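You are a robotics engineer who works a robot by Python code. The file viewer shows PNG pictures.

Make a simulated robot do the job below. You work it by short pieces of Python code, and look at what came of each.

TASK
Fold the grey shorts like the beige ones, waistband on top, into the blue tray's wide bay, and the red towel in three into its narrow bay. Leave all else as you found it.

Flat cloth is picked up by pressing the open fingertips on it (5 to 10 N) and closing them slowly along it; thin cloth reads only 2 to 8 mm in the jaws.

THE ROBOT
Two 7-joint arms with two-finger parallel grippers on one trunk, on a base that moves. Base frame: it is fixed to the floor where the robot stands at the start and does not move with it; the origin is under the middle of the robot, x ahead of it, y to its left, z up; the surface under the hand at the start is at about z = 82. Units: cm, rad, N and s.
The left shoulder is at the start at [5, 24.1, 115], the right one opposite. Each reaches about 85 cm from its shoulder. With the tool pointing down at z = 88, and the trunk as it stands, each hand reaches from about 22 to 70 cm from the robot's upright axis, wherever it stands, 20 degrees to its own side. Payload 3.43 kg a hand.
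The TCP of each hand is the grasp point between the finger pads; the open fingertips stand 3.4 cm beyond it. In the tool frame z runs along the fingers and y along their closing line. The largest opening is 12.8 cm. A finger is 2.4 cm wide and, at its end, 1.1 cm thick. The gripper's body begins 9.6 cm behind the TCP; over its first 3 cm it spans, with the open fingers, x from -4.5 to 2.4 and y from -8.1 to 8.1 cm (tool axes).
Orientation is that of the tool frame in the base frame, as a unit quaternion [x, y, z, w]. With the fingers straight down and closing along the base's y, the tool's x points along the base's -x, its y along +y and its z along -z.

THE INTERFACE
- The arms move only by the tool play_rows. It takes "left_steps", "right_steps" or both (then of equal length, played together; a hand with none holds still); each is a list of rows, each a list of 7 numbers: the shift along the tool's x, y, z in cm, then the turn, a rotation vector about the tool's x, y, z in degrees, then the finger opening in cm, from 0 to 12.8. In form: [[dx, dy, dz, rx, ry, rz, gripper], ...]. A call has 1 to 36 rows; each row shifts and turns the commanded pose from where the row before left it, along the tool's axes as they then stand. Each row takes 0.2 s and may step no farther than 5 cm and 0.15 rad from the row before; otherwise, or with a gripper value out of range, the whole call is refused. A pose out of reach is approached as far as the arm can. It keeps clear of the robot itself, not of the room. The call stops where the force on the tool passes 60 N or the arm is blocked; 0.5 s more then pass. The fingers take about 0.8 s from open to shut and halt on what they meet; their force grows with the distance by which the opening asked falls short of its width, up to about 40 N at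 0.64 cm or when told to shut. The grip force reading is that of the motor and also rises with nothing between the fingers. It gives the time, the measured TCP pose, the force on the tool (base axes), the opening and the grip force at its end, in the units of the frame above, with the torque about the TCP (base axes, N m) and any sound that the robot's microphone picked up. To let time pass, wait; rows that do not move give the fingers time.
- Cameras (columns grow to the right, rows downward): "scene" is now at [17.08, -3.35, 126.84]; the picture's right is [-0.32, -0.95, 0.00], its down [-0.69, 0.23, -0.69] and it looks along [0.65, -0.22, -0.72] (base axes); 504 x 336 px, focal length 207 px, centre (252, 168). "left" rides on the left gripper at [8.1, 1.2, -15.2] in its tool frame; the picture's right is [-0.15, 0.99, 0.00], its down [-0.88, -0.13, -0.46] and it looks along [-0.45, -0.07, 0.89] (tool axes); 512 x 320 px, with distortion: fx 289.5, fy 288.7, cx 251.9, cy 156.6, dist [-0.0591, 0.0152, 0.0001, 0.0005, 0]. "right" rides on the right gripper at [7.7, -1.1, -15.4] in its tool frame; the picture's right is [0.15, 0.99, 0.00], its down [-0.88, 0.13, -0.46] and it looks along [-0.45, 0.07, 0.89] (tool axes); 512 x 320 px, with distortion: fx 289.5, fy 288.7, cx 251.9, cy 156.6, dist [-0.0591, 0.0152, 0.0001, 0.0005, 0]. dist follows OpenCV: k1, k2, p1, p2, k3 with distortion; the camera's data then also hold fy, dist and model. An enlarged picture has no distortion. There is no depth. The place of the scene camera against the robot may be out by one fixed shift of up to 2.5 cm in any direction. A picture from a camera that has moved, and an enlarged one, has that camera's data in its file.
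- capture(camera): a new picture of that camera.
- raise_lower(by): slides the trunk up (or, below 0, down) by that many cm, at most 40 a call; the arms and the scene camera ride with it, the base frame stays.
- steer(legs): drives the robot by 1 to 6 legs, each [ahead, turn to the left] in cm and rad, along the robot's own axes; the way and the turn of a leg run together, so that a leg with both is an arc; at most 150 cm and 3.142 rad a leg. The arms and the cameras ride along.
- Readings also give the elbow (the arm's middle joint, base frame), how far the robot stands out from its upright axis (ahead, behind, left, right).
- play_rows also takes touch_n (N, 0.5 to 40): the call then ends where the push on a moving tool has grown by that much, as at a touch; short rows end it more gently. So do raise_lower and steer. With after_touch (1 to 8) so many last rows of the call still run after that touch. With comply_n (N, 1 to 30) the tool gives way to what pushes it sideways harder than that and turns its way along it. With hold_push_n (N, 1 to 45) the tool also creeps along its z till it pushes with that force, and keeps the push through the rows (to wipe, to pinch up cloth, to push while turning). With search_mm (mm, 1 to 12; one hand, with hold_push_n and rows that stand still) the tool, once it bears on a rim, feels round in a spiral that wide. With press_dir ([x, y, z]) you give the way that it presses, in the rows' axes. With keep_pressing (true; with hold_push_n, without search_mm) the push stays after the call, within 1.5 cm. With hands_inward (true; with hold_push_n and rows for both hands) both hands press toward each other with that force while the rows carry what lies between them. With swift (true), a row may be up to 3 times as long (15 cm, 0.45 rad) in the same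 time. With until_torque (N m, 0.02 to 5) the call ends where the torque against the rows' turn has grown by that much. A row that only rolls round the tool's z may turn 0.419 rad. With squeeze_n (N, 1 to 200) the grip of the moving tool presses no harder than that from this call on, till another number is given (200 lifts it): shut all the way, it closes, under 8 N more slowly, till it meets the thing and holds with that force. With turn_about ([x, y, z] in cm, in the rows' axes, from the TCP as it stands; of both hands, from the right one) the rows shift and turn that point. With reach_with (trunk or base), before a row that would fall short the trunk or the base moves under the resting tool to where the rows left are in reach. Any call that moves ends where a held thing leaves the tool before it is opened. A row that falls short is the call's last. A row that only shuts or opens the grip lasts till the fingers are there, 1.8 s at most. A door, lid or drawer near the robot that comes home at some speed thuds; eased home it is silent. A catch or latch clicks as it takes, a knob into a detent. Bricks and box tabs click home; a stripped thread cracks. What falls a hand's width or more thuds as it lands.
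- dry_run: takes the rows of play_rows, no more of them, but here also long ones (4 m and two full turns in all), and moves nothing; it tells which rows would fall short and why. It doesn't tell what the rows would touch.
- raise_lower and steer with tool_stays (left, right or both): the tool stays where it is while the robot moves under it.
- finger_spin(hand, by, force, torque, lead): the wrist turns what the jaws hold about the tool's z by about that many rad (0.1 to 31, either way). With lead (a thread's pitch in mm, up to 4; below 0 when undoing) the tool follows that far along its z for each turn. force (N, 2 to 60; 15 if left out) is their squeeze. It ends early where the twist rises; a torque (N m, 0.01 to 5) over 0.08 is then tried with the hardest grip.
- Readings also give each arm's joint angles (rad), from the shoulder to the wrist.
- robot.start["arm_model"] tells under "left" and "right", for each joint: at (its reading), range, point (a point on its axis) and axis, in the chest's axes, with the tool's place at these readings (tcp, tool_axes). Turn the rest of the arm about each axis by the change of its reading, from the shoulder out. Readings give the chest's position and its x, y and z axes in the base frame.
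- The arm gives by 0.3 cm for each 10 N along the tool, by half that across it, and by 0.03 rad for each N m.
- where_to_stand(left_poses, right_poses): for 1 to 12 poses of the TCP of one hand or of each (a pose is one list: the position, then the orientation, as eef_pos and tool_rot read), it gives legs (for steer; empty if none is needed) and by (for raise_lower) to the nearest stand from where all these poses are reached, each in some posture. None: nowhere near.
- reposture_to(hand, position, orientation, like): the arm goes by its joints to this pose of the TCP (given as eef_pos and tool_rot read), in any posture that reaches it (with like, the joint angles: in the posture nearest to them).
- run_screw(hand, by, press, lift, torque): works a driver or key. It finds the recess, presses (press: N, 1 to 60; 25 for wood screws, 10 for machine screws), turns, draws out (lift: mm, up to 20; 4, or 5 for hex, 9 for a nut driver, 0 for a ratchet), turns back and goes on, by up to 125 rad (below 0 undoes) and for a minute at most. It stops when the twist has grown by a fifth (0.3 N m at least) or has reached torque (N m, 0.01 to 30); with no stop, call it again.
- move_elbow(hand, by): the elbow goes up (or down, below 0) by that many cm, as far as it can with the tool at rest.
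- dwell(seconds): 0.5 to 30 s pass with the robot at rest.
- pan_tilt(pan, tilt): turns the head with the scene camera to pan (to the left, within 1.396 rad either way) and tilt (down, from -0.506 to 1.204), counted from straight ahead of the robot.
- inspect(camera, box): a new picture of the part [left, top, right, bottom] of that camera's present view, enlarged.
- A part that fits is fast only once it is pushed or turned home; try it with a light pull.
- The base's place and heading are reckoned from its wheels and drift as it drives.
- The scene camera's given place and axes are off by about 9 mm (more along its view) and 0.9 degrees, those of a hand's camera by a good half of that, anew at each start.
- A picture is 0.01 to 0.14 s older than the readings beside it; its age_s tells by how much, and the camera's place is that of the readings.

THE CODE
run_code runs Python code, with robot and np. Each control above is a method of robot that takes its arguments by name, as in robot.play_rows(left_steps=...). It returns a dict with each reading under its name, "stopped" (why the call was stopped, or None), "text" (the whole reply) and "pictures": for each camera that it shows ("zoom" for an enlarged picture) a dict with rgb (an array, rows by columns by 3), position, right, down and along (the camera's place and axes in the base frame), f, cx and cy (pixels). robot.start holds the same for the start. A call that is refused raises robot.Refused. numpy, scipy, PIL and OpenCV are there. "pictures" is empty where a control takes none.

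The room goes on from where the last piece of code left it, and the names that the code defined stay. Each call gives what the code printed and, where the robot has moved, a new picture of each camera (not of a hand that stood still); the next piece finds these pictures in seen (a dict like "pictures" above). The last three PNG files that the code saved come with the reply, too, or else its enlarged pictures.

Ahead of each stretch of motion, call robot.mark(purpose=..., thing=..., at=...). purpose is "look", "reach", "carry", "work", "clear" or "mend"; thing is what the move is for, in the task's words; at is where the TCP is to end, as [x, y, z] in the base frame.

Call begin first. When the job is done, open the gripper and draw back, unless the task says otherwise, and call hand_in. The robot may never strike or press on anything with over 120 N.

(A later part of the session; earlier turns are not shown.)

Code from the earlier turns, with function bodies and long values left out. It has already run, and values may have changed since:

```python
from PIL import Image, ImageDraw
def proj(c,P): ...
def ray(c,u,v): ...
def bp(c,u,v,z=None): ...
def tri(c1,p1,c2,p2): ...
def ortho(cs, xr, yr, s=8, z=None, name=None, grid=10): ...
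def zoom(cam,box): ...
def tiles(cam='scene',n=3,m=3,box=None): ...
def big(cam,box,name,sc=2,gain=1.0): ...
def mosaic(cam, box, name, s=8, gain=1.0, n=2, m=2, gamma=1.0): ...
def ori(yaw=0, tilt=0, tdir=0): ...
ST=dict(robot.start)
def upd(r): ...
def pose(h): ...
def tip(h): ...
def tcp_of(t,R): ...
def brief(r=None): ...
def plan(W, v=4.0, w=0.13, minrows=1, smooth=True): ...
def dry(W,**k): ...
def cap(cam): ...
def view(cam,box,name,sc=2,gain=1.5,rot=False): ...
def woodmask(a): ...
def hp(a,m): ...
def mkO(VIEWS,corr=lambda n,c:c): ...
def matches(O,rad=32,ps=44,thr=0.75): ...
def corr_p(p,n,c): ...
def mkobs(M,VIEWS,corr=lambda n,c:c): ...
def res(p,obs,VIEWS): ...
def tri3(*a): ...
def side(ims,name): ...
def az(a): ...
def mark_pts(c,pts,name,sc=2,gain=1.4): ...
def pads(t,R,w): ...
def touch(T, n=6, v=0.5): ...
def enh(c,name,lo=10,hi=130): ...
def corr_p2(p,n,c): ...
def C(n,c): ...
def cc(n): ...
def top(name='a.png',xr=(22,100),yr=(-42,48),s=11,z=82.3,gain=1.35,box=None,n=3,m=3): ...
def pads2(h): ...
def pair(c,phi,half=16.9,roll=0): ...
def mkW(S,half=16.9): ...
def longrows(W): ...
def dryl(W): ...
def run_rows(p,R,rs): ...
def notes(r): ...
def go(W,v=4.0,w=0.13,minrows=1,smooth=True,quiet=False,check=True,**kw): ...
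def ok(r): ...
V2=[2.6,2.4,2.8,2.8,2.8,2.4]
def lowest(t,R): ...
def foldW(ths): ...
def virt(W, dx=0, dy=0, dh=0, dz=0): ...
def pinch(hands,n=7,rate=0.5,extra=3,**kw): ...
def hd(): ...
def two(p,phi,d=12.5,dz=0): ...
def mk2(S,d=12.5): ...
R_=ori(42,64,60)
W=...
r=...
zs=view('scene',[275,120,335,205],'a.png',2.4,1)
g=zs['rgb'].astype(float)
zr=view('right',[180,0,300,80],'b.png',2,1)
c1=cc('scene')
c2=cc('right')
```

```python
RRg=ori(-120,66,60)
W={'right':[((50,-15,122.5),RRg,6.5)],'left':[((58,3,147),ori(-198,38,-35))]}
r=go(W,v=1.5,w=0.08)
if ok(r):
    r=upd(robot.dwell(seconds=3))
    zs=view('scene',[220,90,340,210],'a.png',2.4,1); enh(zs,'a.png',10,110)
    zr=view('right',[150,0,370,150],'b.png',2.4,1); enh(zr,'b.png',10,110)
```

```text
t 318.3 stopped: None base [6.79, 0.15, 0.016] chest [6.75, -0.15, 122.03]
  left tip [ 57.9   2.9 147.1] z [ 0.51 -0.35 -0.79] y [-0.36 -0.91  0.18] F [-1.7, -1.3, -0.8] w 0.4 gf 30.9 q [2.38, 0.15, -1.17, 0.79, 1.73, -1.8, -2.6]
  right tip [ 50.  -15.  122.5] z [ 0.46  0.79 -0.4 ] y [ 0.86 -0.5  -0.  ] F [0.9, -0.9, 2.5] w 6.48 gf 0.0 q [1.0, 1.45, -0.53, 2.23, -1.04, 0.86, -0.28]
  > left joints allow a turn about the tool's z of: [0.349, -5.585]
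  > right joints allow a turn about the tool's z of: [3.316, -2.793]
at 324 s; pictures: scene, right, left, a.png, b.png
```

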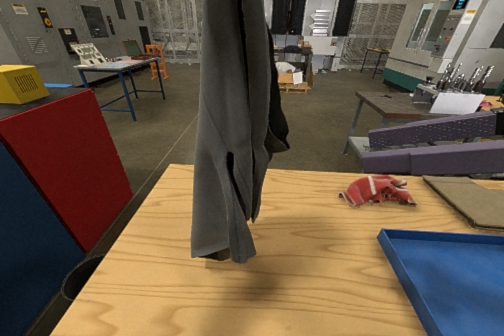

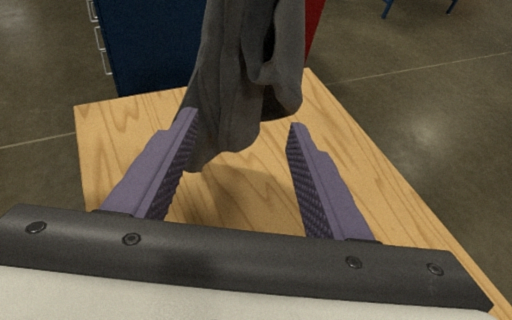

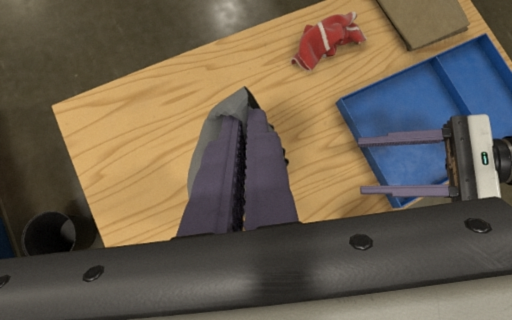

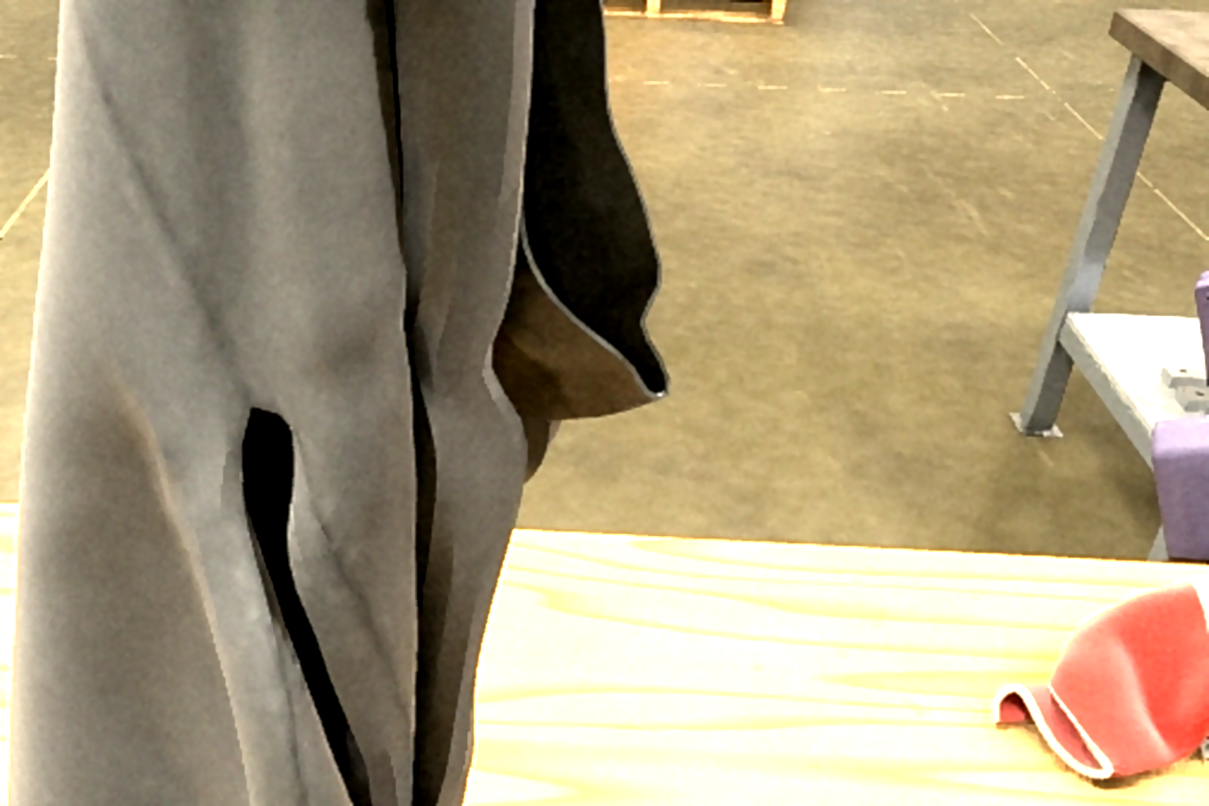

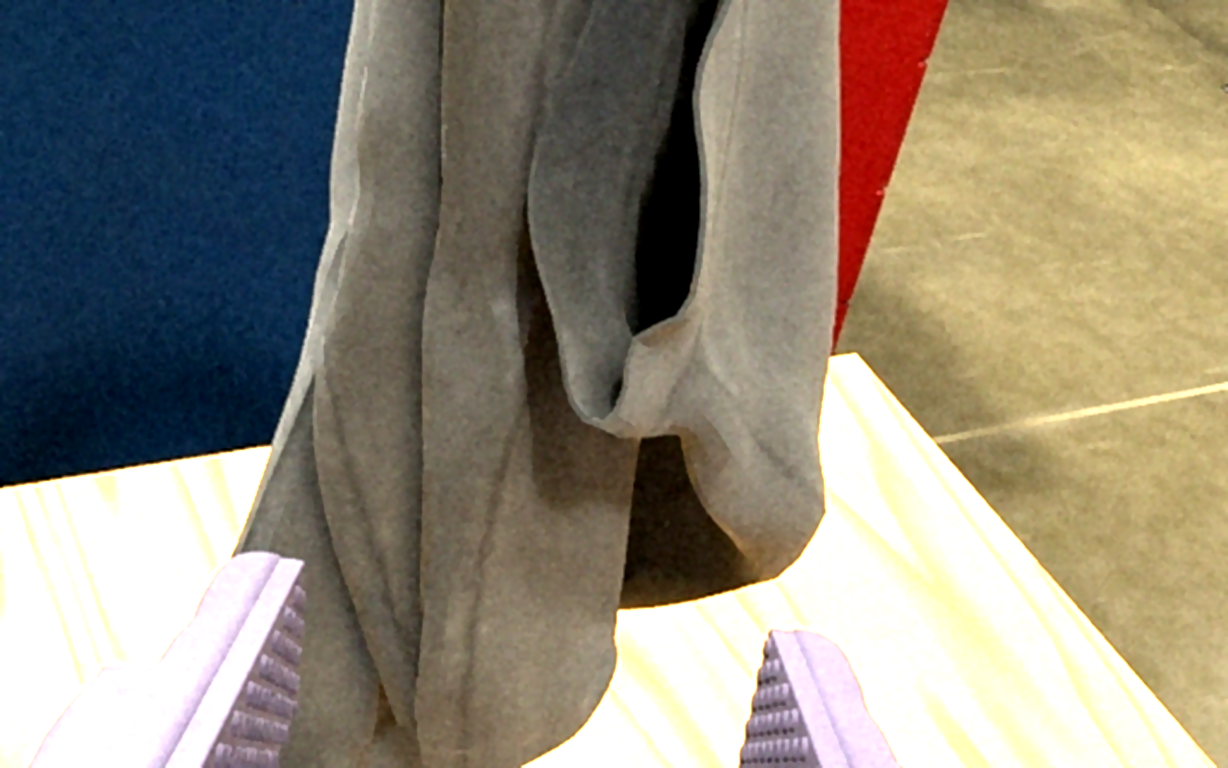

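```python
cs,cr=C('scene',zs),C('right',zr)
pts={'tip':((660,396),(597,423)),'kink':((643,318),(633,337)),'far':((660,275),(690,312)),'base':((560,420),(683,436)),'near':((525,245),(530,200))}
Pq={}
for k,(a,b) in pts.items():
    Pq[k],e=tri3((cs,a),(cr,b)); print(k,Pq[k],e,pose('right')[1].inv().apply(Pq[k]-tip('right')).round(1))
```

```text
tip [ 56.5  -6.  118.9] [0.11, 0.11] [ 1.1  1.1 11.6]
kink [ 57.3  -5.5 120.5] [0.08, 0.08] [ 3.   1.5 11.7]
far [ 58.3  -5.9 121.2] [0.08, 0.08] [ 3.7  2.6 11.6]
base [ 60.4  -4.  116. ] [0.24, 0.24] [-0.   3.5 16.2]
near [ 56.3  -2.5 122.4] [0.29, 0.29] [ 5.5 -0.9 12.9]
at 324 s; pictures: none, as the robot has not moved
```

```python
p,R=pose('right'); t=tip('right'); R2=ori(-128,64,52)
gA=t+R.apply([1.9,2.0,14.5])
robot.mark(purpose='mend',thing='grey shorts: take the other waistband corner',at=tcp_of(gA,R2).tolist())
r=go({'right':[(gA-5.5*R2.apply([0,0,1]),R2,5.2),(gA,R2,5.0)]},v=[2.2,1.3])
if ok(r):
    zs=view('scene',[220,90,340,210],'a.png',2.4,1); enh(zs,'a.png',10,110)
    zr=view('right',[150,30,370,180],'b.png',2.4,1); enh(zr,'b.png',10,130)
```

```text
t 327.4 stopped: None base [6.79, 0.15, 0.016] chest [6.75, -0.14, 121.98]
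  left tip [ 57.9   2.9 147.1] z [ 0.51 -0.35 -0.79] y [-0.36 -0.91  0.18] F [-0.6, -0.9, 0.5] w 0.4 gf 30.3 q [2.38, 0.15, -1.17, 0.79, 1.73, -1.8, -2.6]
  right tip [ 58.7  -3.9 118.3] z [ 0.55  0.71 -0.44] y [ 0.79 -0.62 -0.  ] F [1.4, -1.3, 1.5] w 5.08 gf 0.1 q [1.24, 0.89, -0.87, 2.14, -1.83, 0.98, 0.32]
  > right joints allow a turn about the tool's z of: [2.793, -3.316]
at 330 s; pictures: scene, right, a.png, b.png
```

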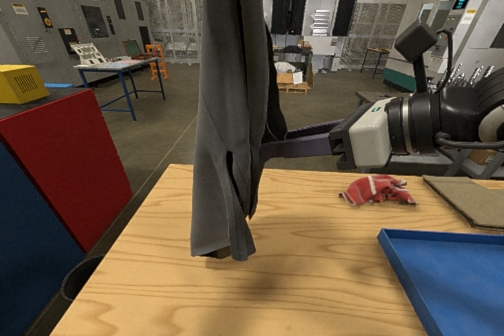

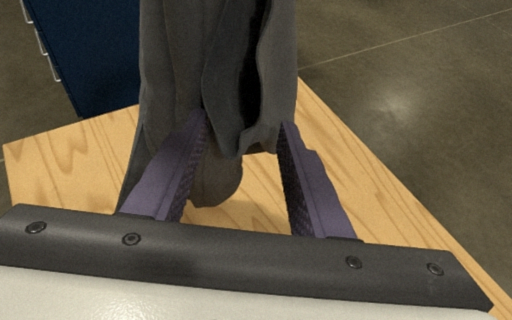

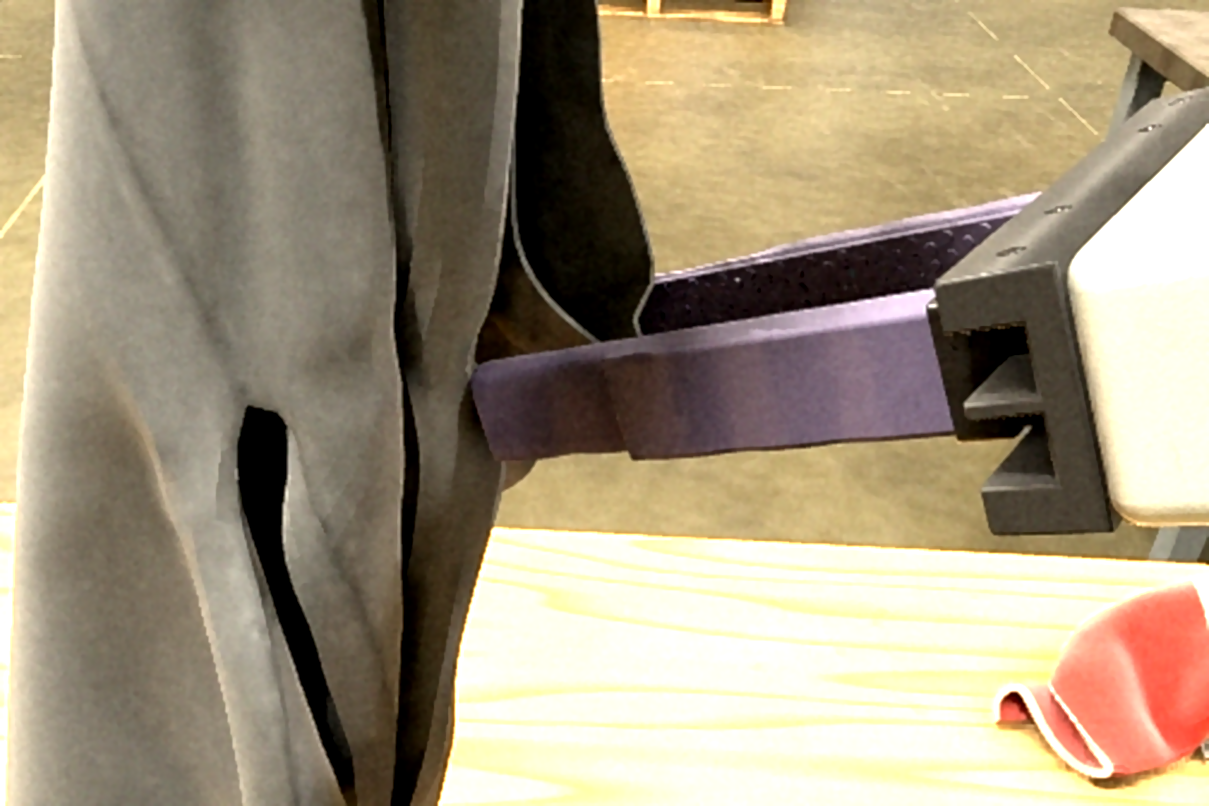

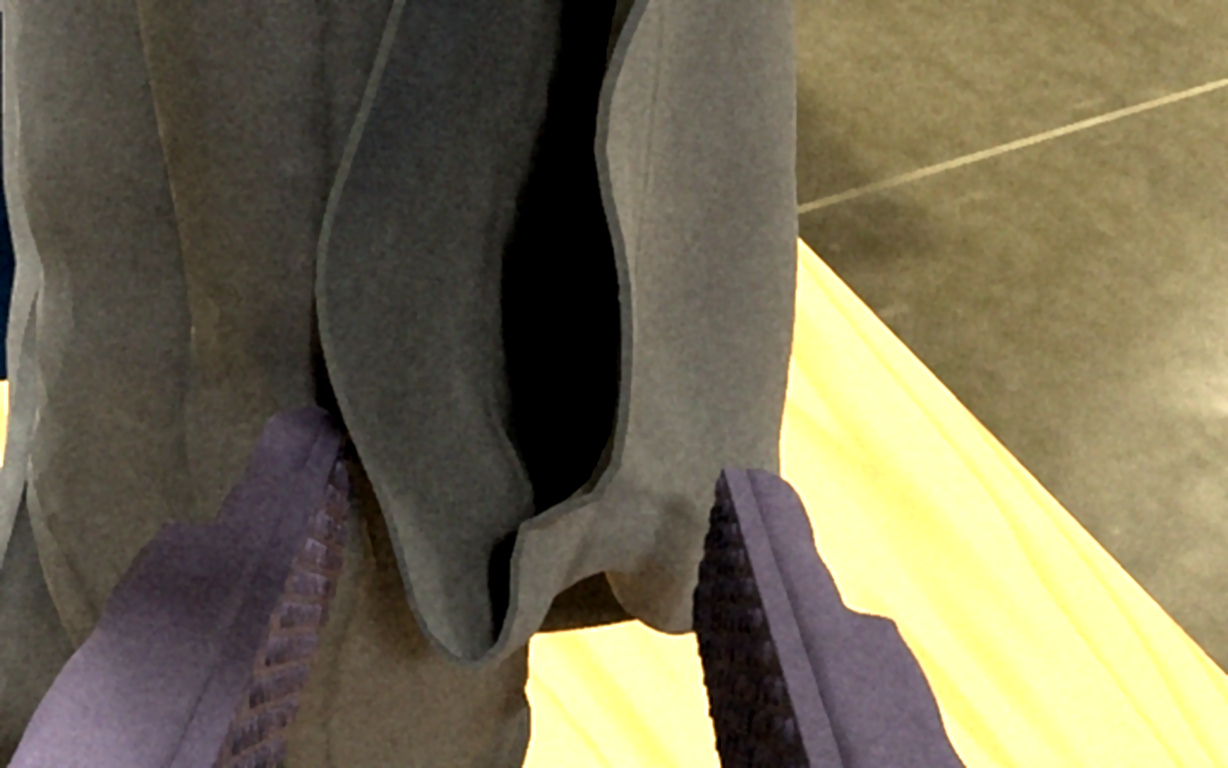

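```python
r=go({'right':[(None,None,0.0)]},minrows=6)
print(np.linalg.norm(tip('left')-tip('right')))
S=[((57,-3,134),-92,55,ori(-196,36,-42),ori(-112,56,52)),
   ((56,-7,136),-65,25,ori(-192,33,-52),ori(-78,48,40)),
   ((55.5,-9,137),-45,0,ori(-188,30,-62),ori(-45,42,25))]
W1={'left':[],'right':[]}
for (c,phi,roll,Rl,Rr),hf in zip(S,(14.8,15.0,15.3)):
    a,b=pair(c,phi,hf,-roll); W1['left'].append((a,Rl)); W1['right'].append((b,Rr))
print([(a[0].round(),b[0].round()) for a,b in zip(W1['left'],W1['right'])])
if ST['right_width']>0.15 and not r['stopped']:
    robot.mark(purpose='mend',thing='grey shorts: spread by the waistband',at=[44,3,140])
    r=go(W1,v=2.2,w=0.11)
    zs=view('scene',[60,0,444,320],'a.png',2.4,1); enh(zs,'a.png',15,150)
```

```text
t 332.5 stopped: None base [6.79, 0.15, 0.016] chest [6.76, -0.14, 121.98]
  left tip [ 57.9   2.9 147.1] z [ 0.51 -0.35 -0.79] y [-0.36 -0.92  0.18] F [-0.6, -0.9, 0.5] w 0.4 gf 30.1 q [2.38, 0.15, -1.17, 0.79, 1.73, -1.8, -2.6]
  right tip [ 58.7  -3.9 118.3] z [ 0.55  0.71 -0.44] y [ 0.79 -0.62 -0.  ] F [0.5, -0.9, 2.6] w 0.32 gf 40.9 q [1.24, 0.89, -0.87, 2.14, -1.83, 0.98, 0.32]
  > right joints allow a turn about the tool's z of: [2.793, -3.316]
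29.579371191769887
[(array([ 57.,   5., 146.]), array([ 57., -11., 122.])), (array([ 50.,   5., 142.]), array([ 62., -19., 130.])), (array([ 45.,   2., 137.]), array([ 66., -20., 137.]))]
t 337.6 stopped: None base [6.79, 0.15, 0.016] chest [6.76, -0.14, 121.98]
  left tip [ 44.8   1.9 137. ] z [ 0.24 -0.44 -0.87] y [-0.19 -0.89  0.4 ] F [1.2, -0.6, 0.0] w 0.4 gf 30.6 q [2.22, 0.43, -1.09, 1.47, 2.07, -1.77, -1.93]
  right tip [ 66.2 -19.8 137. ] z [ 0.61  0.28 -0.74] y [0.48 0.61 0.63] F [-0.5, 1.4, -1.1] w 0.32 gf 39.9 q [1.97, 0.61, -0.95, 1.27, -1.7, 1.77, -1.66]
  > left joints allow a turn about the tool's z of: [1.047, -5.411]
  > right joints allow a turn about the tool's z of: [4.712, -1.222]
at 338 s; pictures: scene, right, left, a.png
```

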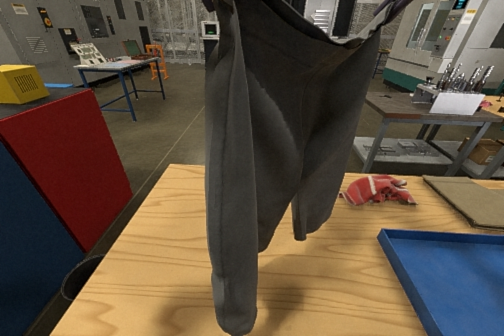

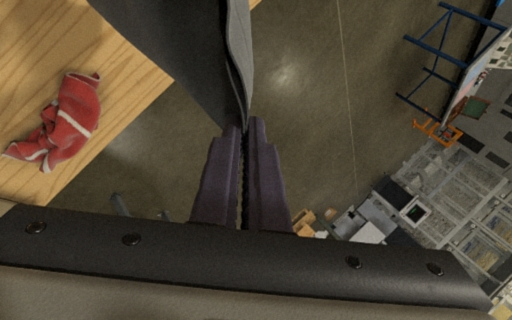

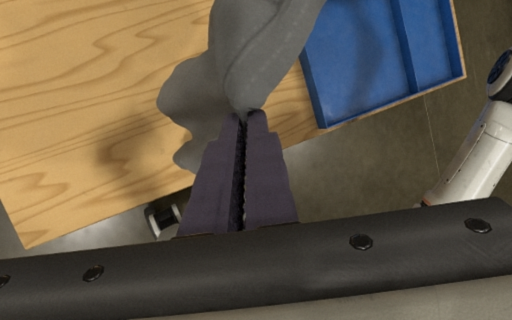

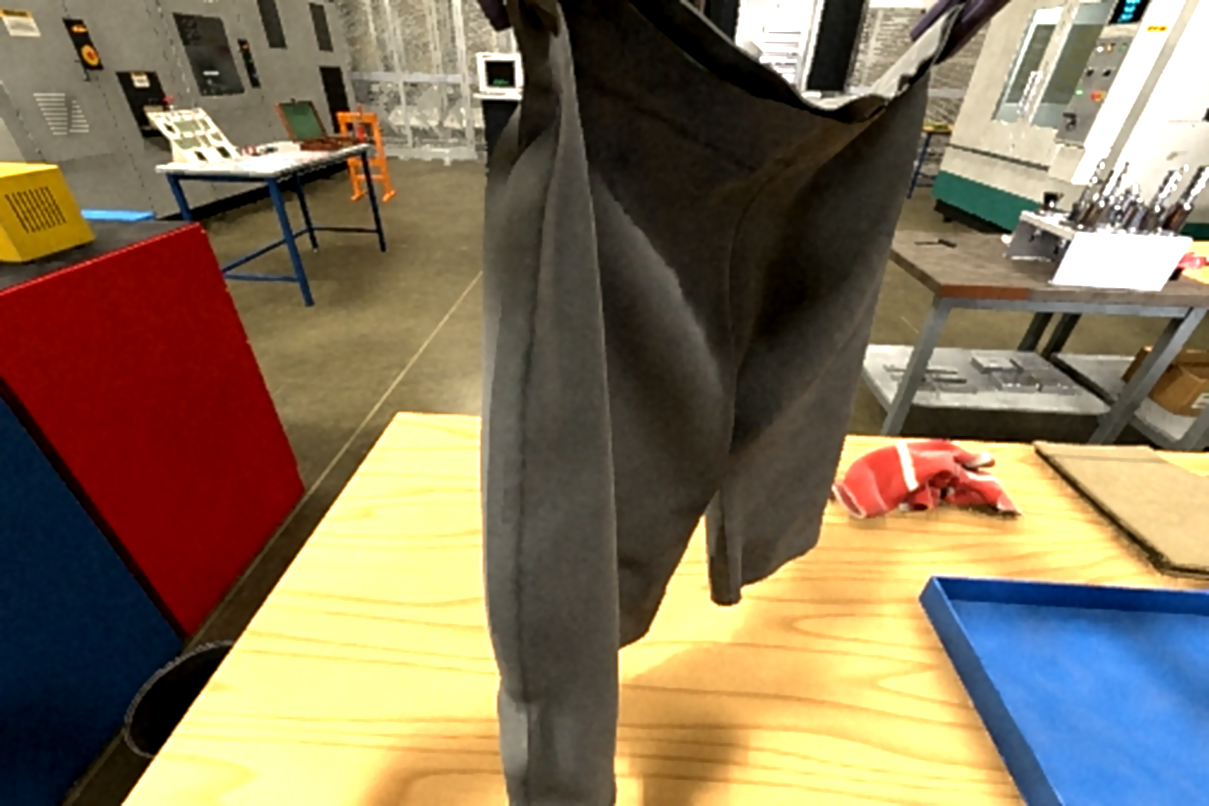

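```python
r=upd(robot.pan_tilt(pan=0.0,tilt=0.2))
zs=view('scene',[150,40,420,240],'a.png',2.6,1); enh(zs,'a.png',10,110)
zl=view('left',[150,0,370,150],'b.png',2.4,1); enh(zl,'b.png',20,150)
zs2=view('scene',[170,50,290,150],'c.png',2.2,1); enh(zs2,'c.png',10,100)
```

```text
at 345 s; pictures: scene, a.png, b.png, c.png
```

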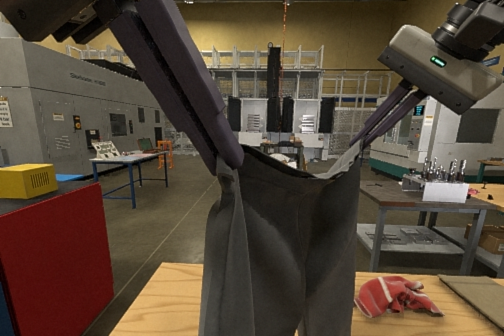

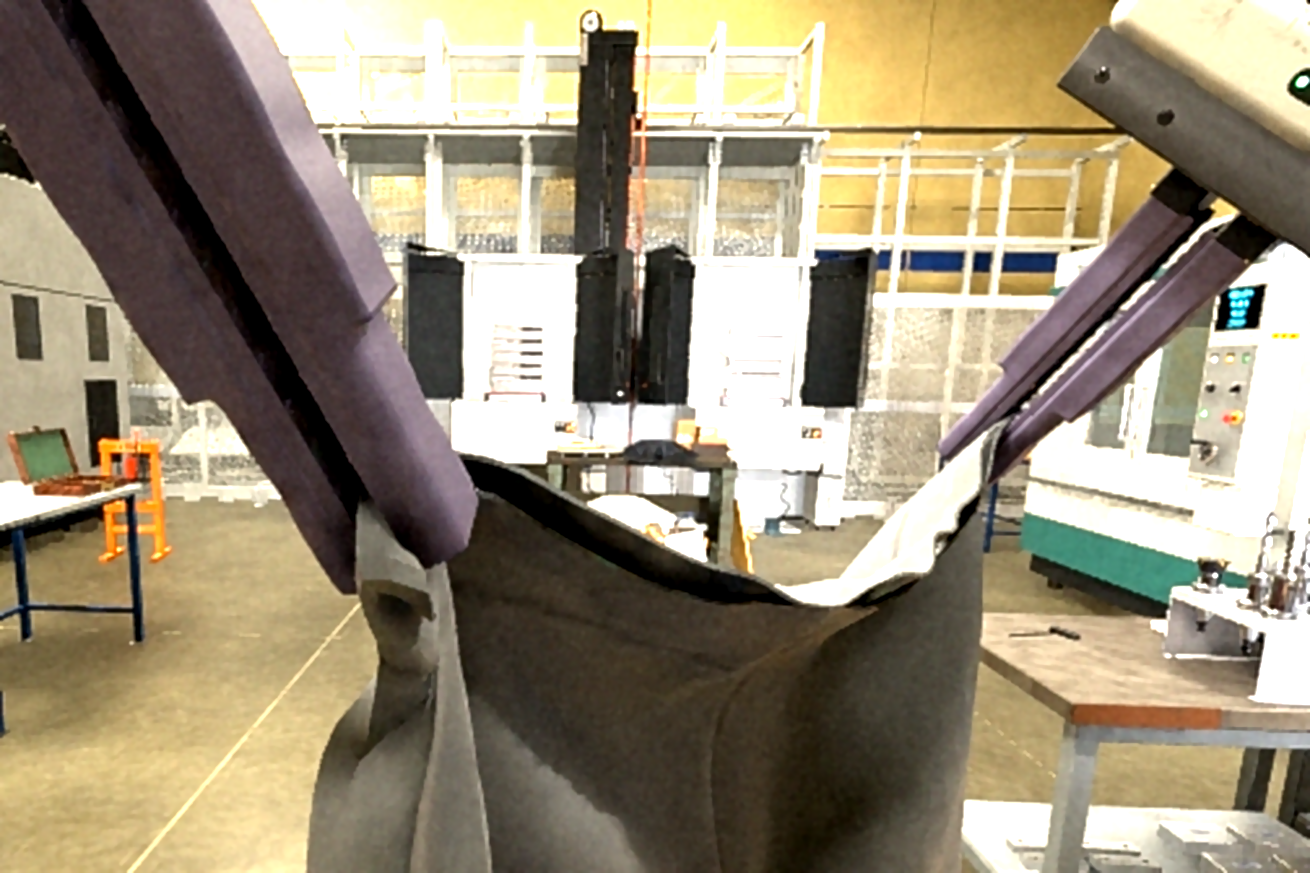

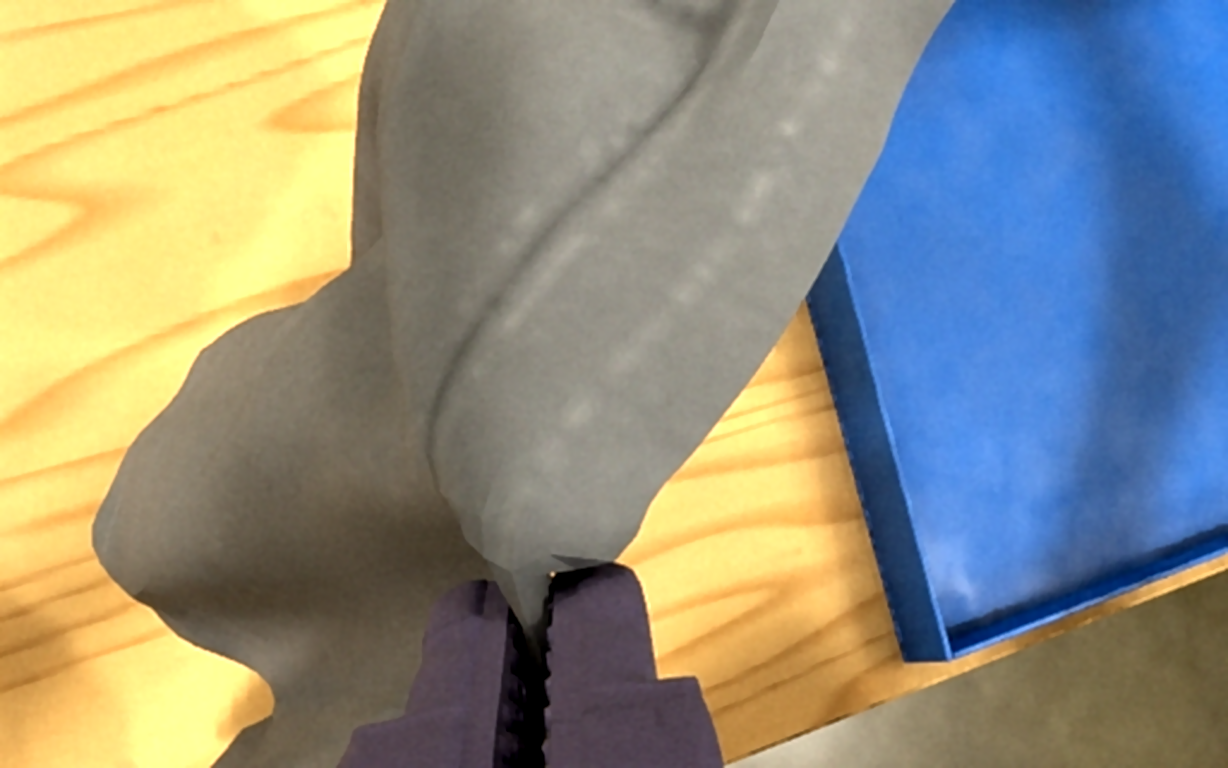

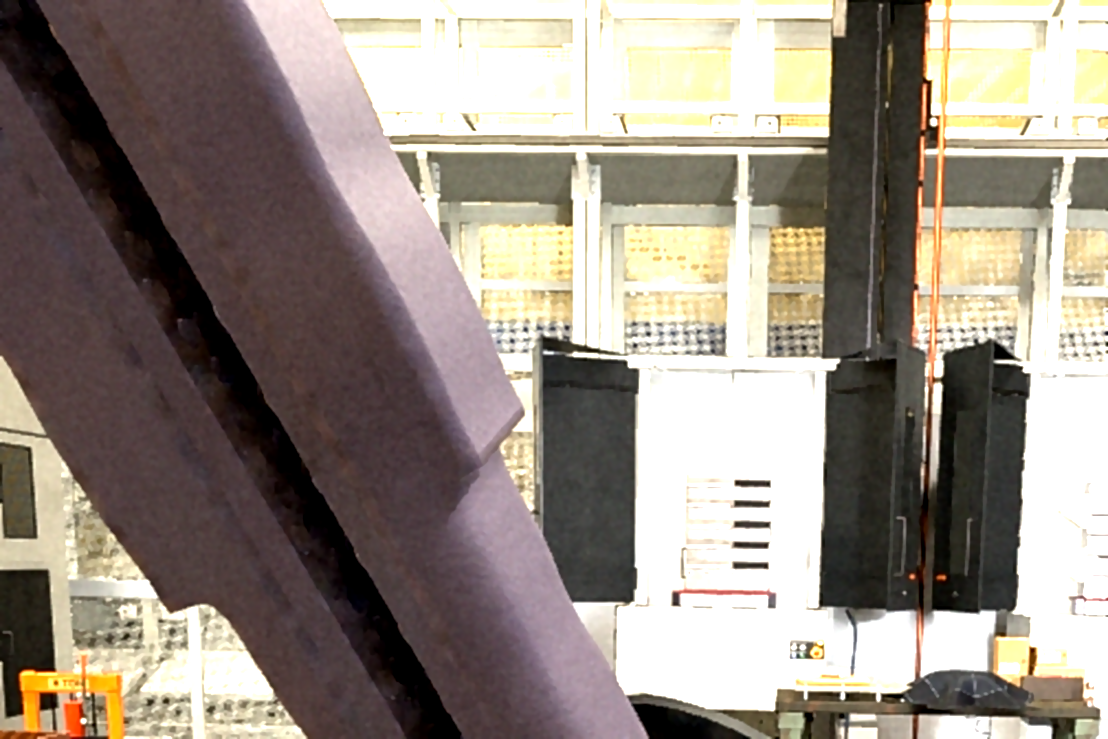

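```python
r=upd(robot.pan_tilt(pan=0.0,tilt=0.95))
S2=[((58,-19,132),-24,0,ori(-175,45,-80),ori(-24,42,15)),
    ((59.3,-27,126),-7,0,ori(-160,60,-95),ori(-7,42,10)),
    ((59,-14,113),0,0,ori(-155,52,-95),ori(0,45,18)),
    ((58.5,2,97),0,0,ori(-155,48,-90),ori(0,50,28)),
    ((58.3,13,87.5),0,0,ori(-155,45,-90),ori(0,54,30)),
    ((58.3,18.5,86),0,0,ori(-155,45,-90),ori(0,56,33))]
W2=mkW(S2,16.1)
rows=plan(W2,V2,0.14); print(len(rows['left_steps']))
print(robot.dry_run(**{a:b[:36] for a,b in rows.items()})['text'])
for h in W2: print(h,lowest(*W2[h][-1]))
c=cc('scene'); 
ts=top()
```

```text
35
every row is in reach
left 89.28424448782094
right 86.94669958047442
at 347 s; pictures: scene, a.png
```

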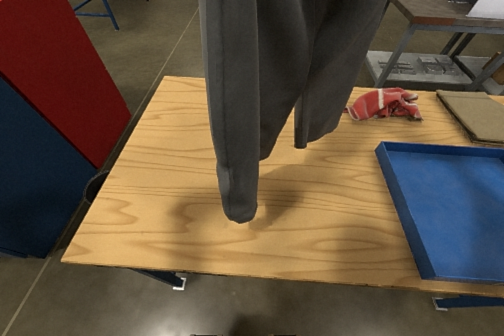

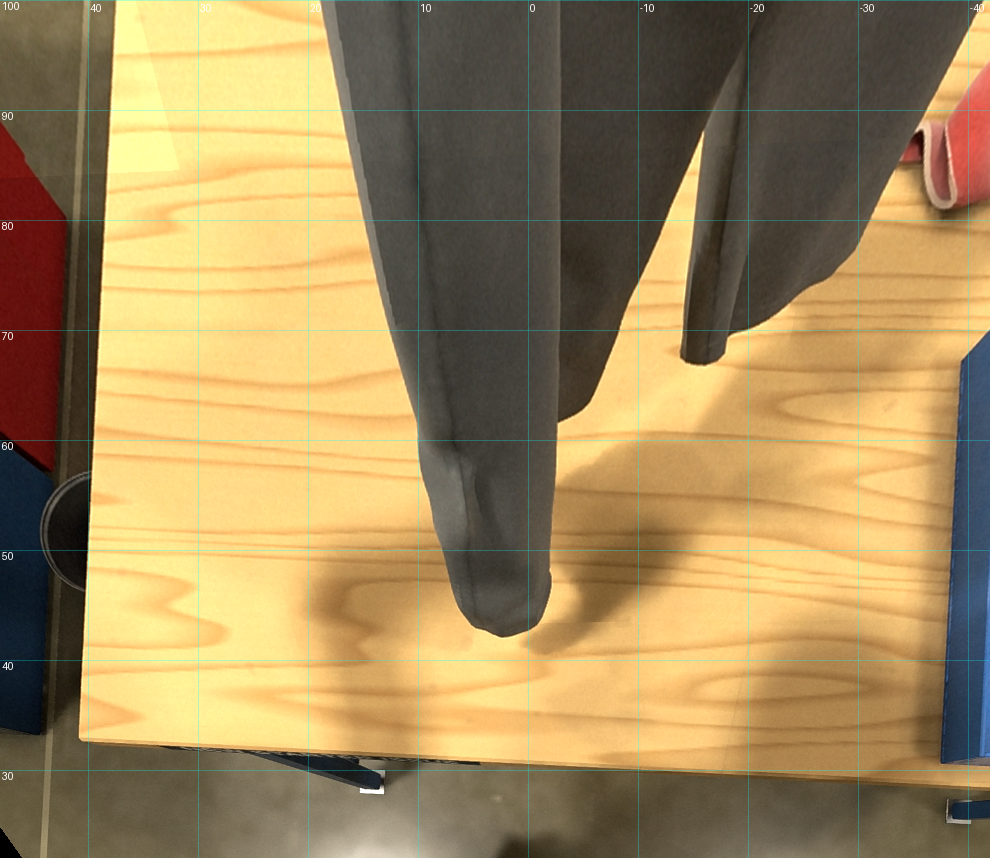

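```python
cl=cc('left'); cl['rgb']=np.clip(cl['rgb']*1.6,0,255).astype(np.uint8)
cs=cc('scene'); cs['rgb']=np.clip(cs['rgb']*1.6,0,255).astype(np.uint8)
side([ortho(cl,(25,80),(-30,20),s=12,z=93),ortho(cs,(25,80),(-30,20),s=12,z=93)],'a.png')
enh(view('scene',[190,90,350,240],'b.png',2.4,1),'b.png',15,120)
enh(view('right',[60,0,300,170],'c.png',2.2,1),'c.png',10,120)
```

```text
at 347 s; pictures: a.png, b.png, c.png
```

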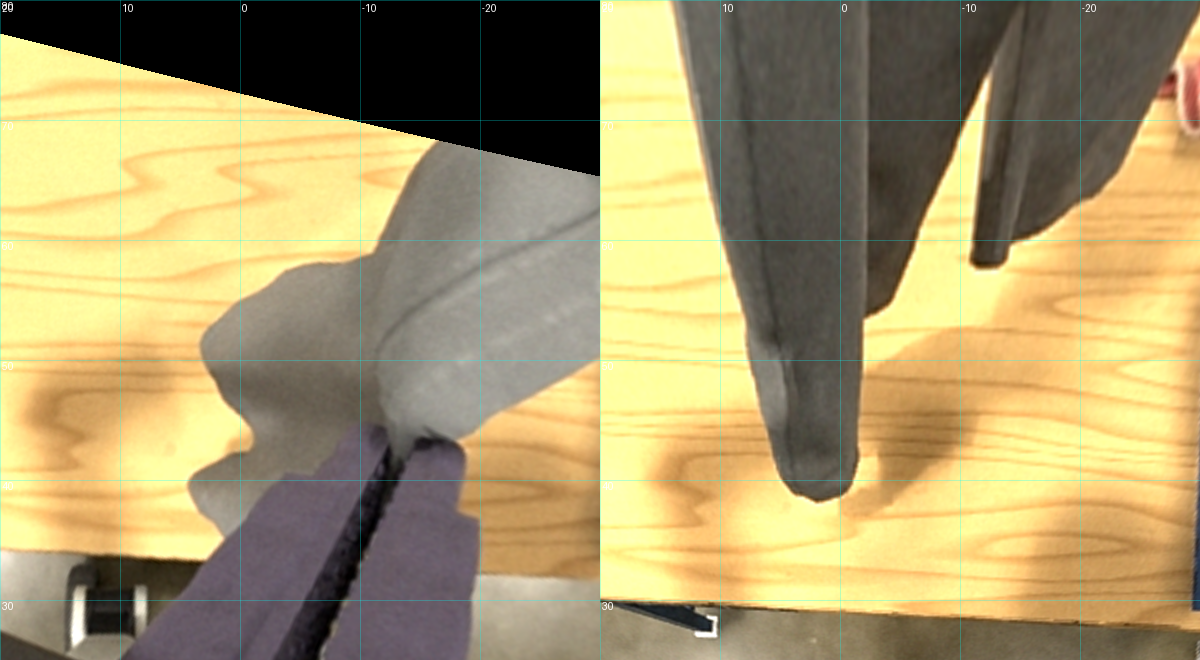

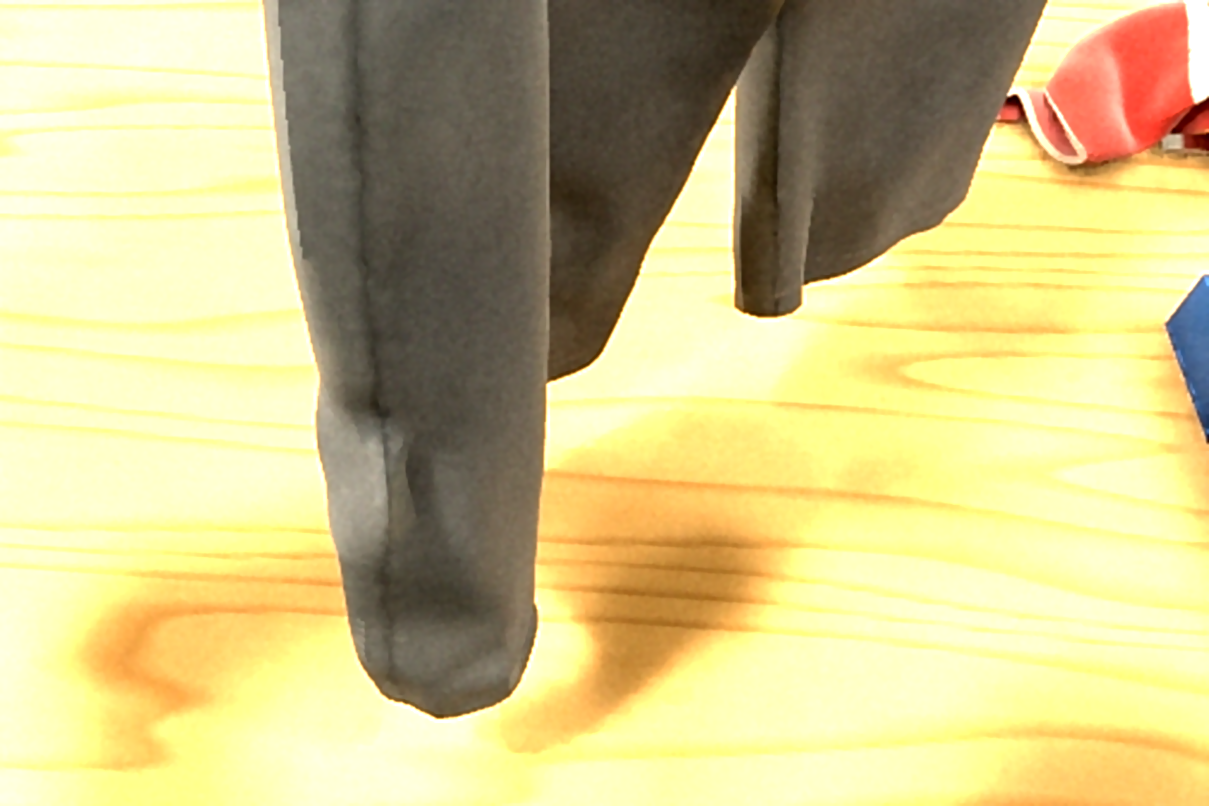

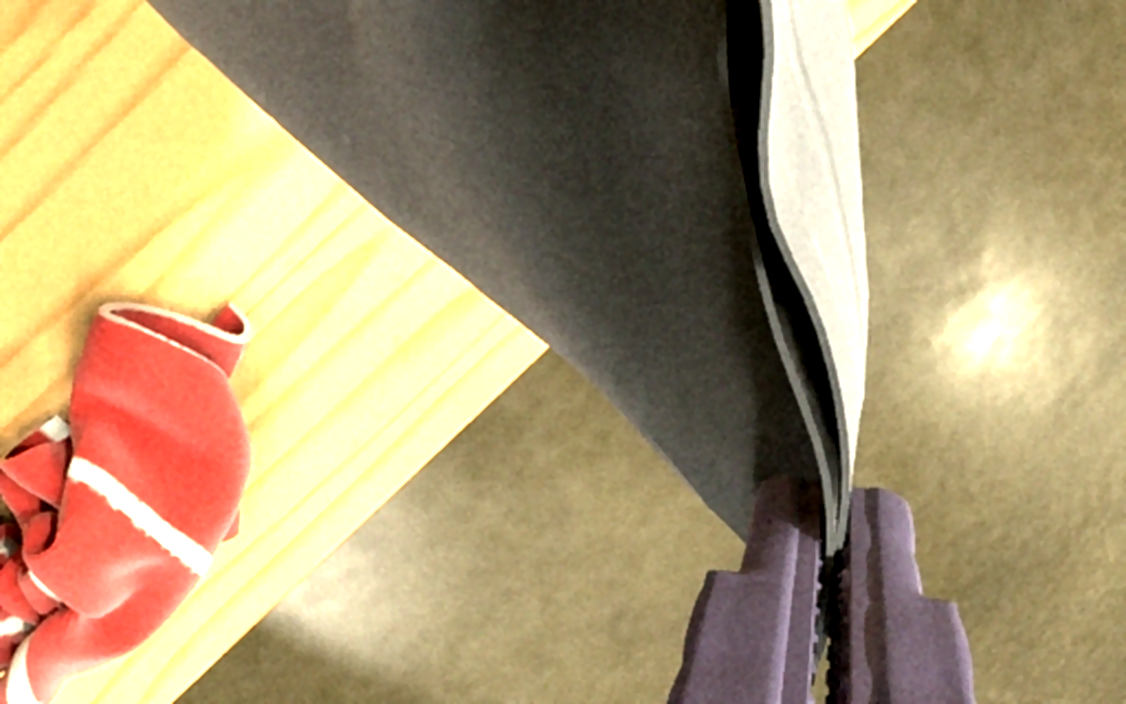

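```python
S2=[((58.5,-19,132),-24,0,ori(-175,45,-80),ori(-28,42,15)),
    ((60,-27,126),-7,0,ori(-158,60,-95),ori(-15,42,10)),
    ((60,-14,113),0,0,ori(-152,52,-95),ori(-10,45,18)),
    ((59.5,2,97),0,0,ori(-155,48,-90),ori(-5,50,28)),
    ((59,12.5,87.5),0,0,ori(-155,45,-90),ori(0,55,30)),
    ((59,17.5,85.7),0,0,ori(-155,45,-90),ori(0,57,32))]
W2=mkW(S2,16.15)
robot.mark(purpose='mend',thing='grey shorts: lay flat',at=[43,20,88])
r=go(W2,v=V2,w=0.14); ts=top()
```

```text
t 354.3 stopped: None base [6.79, 0.15, 0.016] chest [6.74, -0.16, 122.04]
  left tip [42.7 17.3 85.7] z [ 0.   -0.72 -0.7 ] y [ 0.43 -0.63  0.65] F [1.2, -1.7, 1.1] w 0.4 gf 30.1 q [1.01, 1.27, -1.51, 1.94, 2.08, -0.81, -2.48]
  right tip [75.1 17.5 85.7] z [ 0.71  0.44 -0.55] y [-0.2   0.87  0.44] F [-1.1, -1.3, 1.5] w 0.32 gf 40.2 q [1.05, -0.12, -1.43, 0.86, -2.83, 0.56, -1.67]
  > left joints allow a turn about the tool's z of: [0.524, -5.76]
  > right joints allow a turn about the tool's z of: [4.712, -2.443]
at 355 s; pictures: scene, right, left, a.png
```

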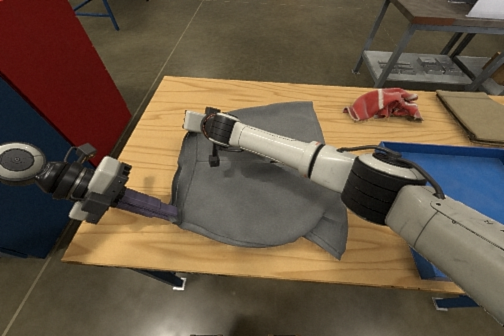

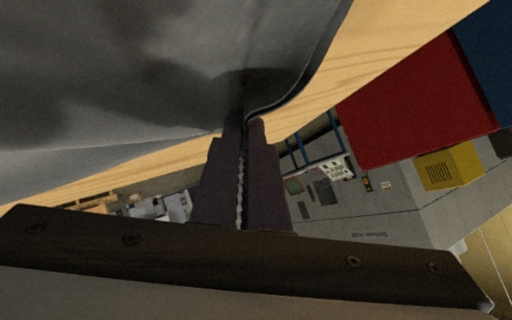

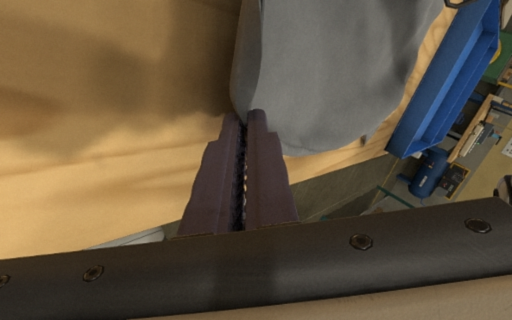

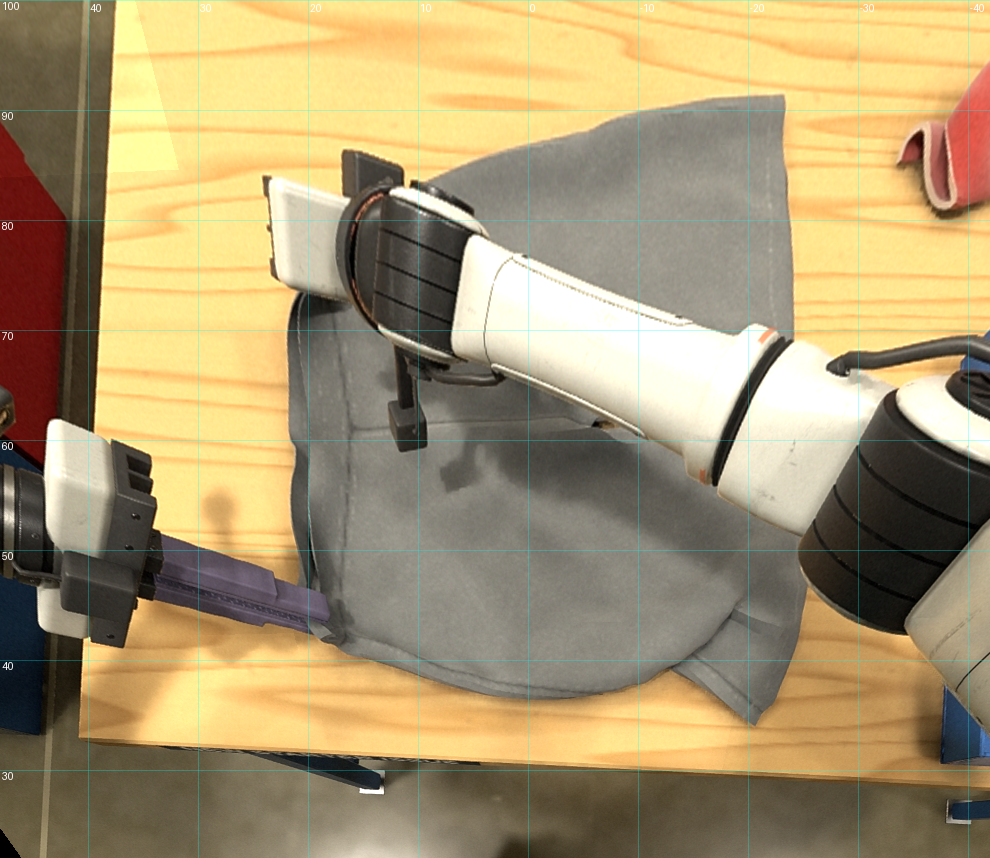

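```python
robot.mark(purpose='clear',thing='grey shorts, far waistband corner',at=[72,16,92])
t=tip('right')
r=go({'right':[(t+[0.2,0.3,-0.3],None,2.4)]},minrows=4,quiet=True)
Wr={'right':[(t+[0.8,3.6,-0.9],ori(0,61,34),2.4),(t+[0.3,4.2,3],ori(0,60,34),2.6),(t+[-3,0,9],ori(-10,50,32),3)]}
r=go(Wr,v=[1.3,1.6,3])
if ok(r):
    zr=view('right',[60,0,450,200],'b.png',2,1); enh(zr,'b.png',15,150)
```

```text
t 358.0 stopped: None base [6.79, 0.15, 0.016] chest [6.75, -0.13, 122.05]
  left tip [42.7 17.3 85.7] z [-0.   -0.71 -0.7 ] y [ 0.42 -0.63  0.65] F [1.2, -1.8, 0.5] w 0.4 gf 29.9 q [1.01, 1.27, -1.51, 1.94, 2.08, -0.81, -2.48]
  right tip [72.  17.2 94.6] z [ 0.65  0.4  -0.65] y [-0.03  0.86  0.5 ] F [0.3, 1.4, 0.9] w 2.8 gf 0.0 q [1.34, -0.03, -1.56, 1.16, -2.45, 0.86, -1.49]
  > right joints allow a turn about the tool's z of: [4.887, -2.094]
at 358 s; pictures: scene, right, b.png
```

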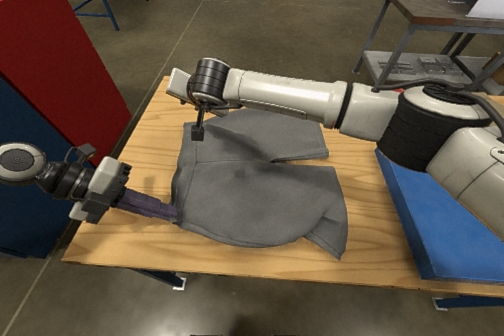

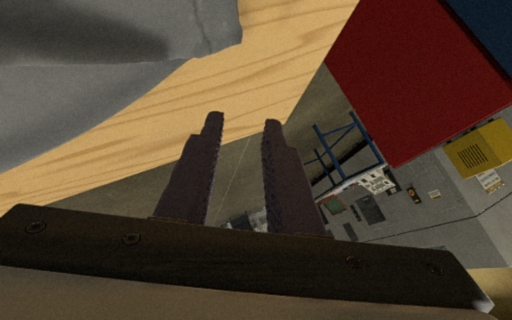

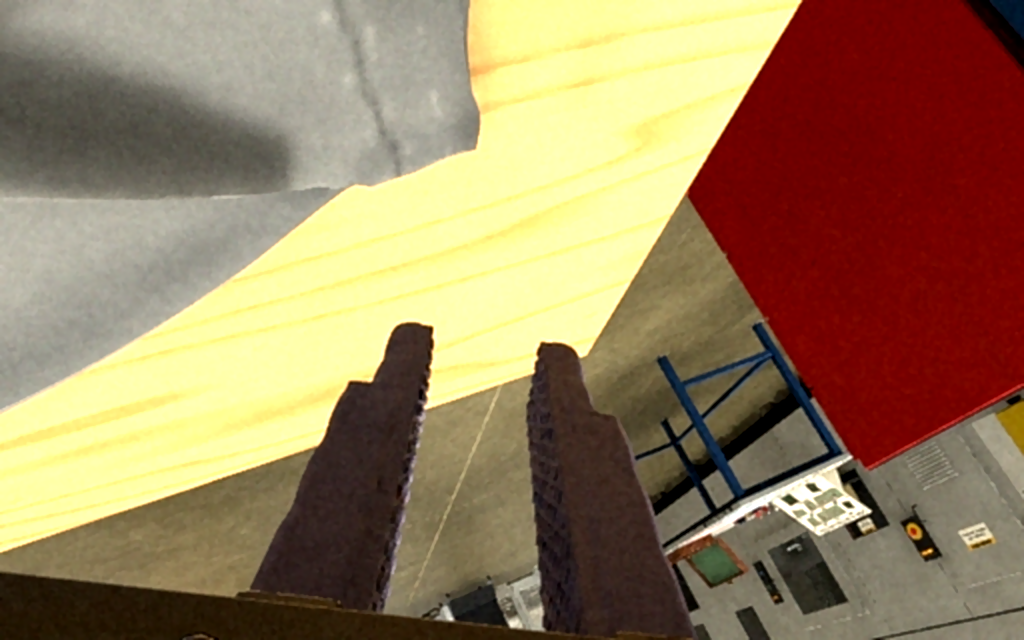

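```python
RR=ori(-125,15,55); g=np.array([34.2,-20.5,82.4])+2.3*az(55)+1.3*az(-35)
robot.mark(purpose='reach',thing='grey shorts, near hem corner',at=tcp_of(g,RR).tolist())
Wr={'right':[((58,0,97),ori(-50,32,30),3.5),((44,-14,94),ori(-100,10,50),3.5),(g+[1.5,-1,5],ori(-122,10,75),3.5)]}
r=go(Wr,v=3.5,w=0.14)
ts=top()
zr=view('right',[130,0,380,190],'b.png',2,1); enh(zr,'b.png',15,150)
```

```text
t 362.0 stopped: None base [6.79, 0.15, 0.016] chest [6.75, -0.13, 122.0]
  left tip [42.7 17.3 85.7] z [-0.   -0.71 -0.7 ] y [ 0.42 -0.63  0.65] F [1.2, -0.8, 0.3] w 0.4 gf 30.3 q [1.01, 1.27, -1.51, 1.94, 2.08, -0.81, -2.48]
  right tip [ 38.  -20.2  87.4] z [ 0.05  0.18 -0.98] y [ 0.85 -0.53 -0.05] F [-1.0, -1.0, 0.1] w 3.52 gf 0.1 q [0.83, 1.16, -1.1, 2.4, -1.9, 1.44, 0.16]
  > right joints allow a turn about the tool's z of: [3.142, -3.142]
at 362 s; pictures: scene, right, a.png, b.png
```

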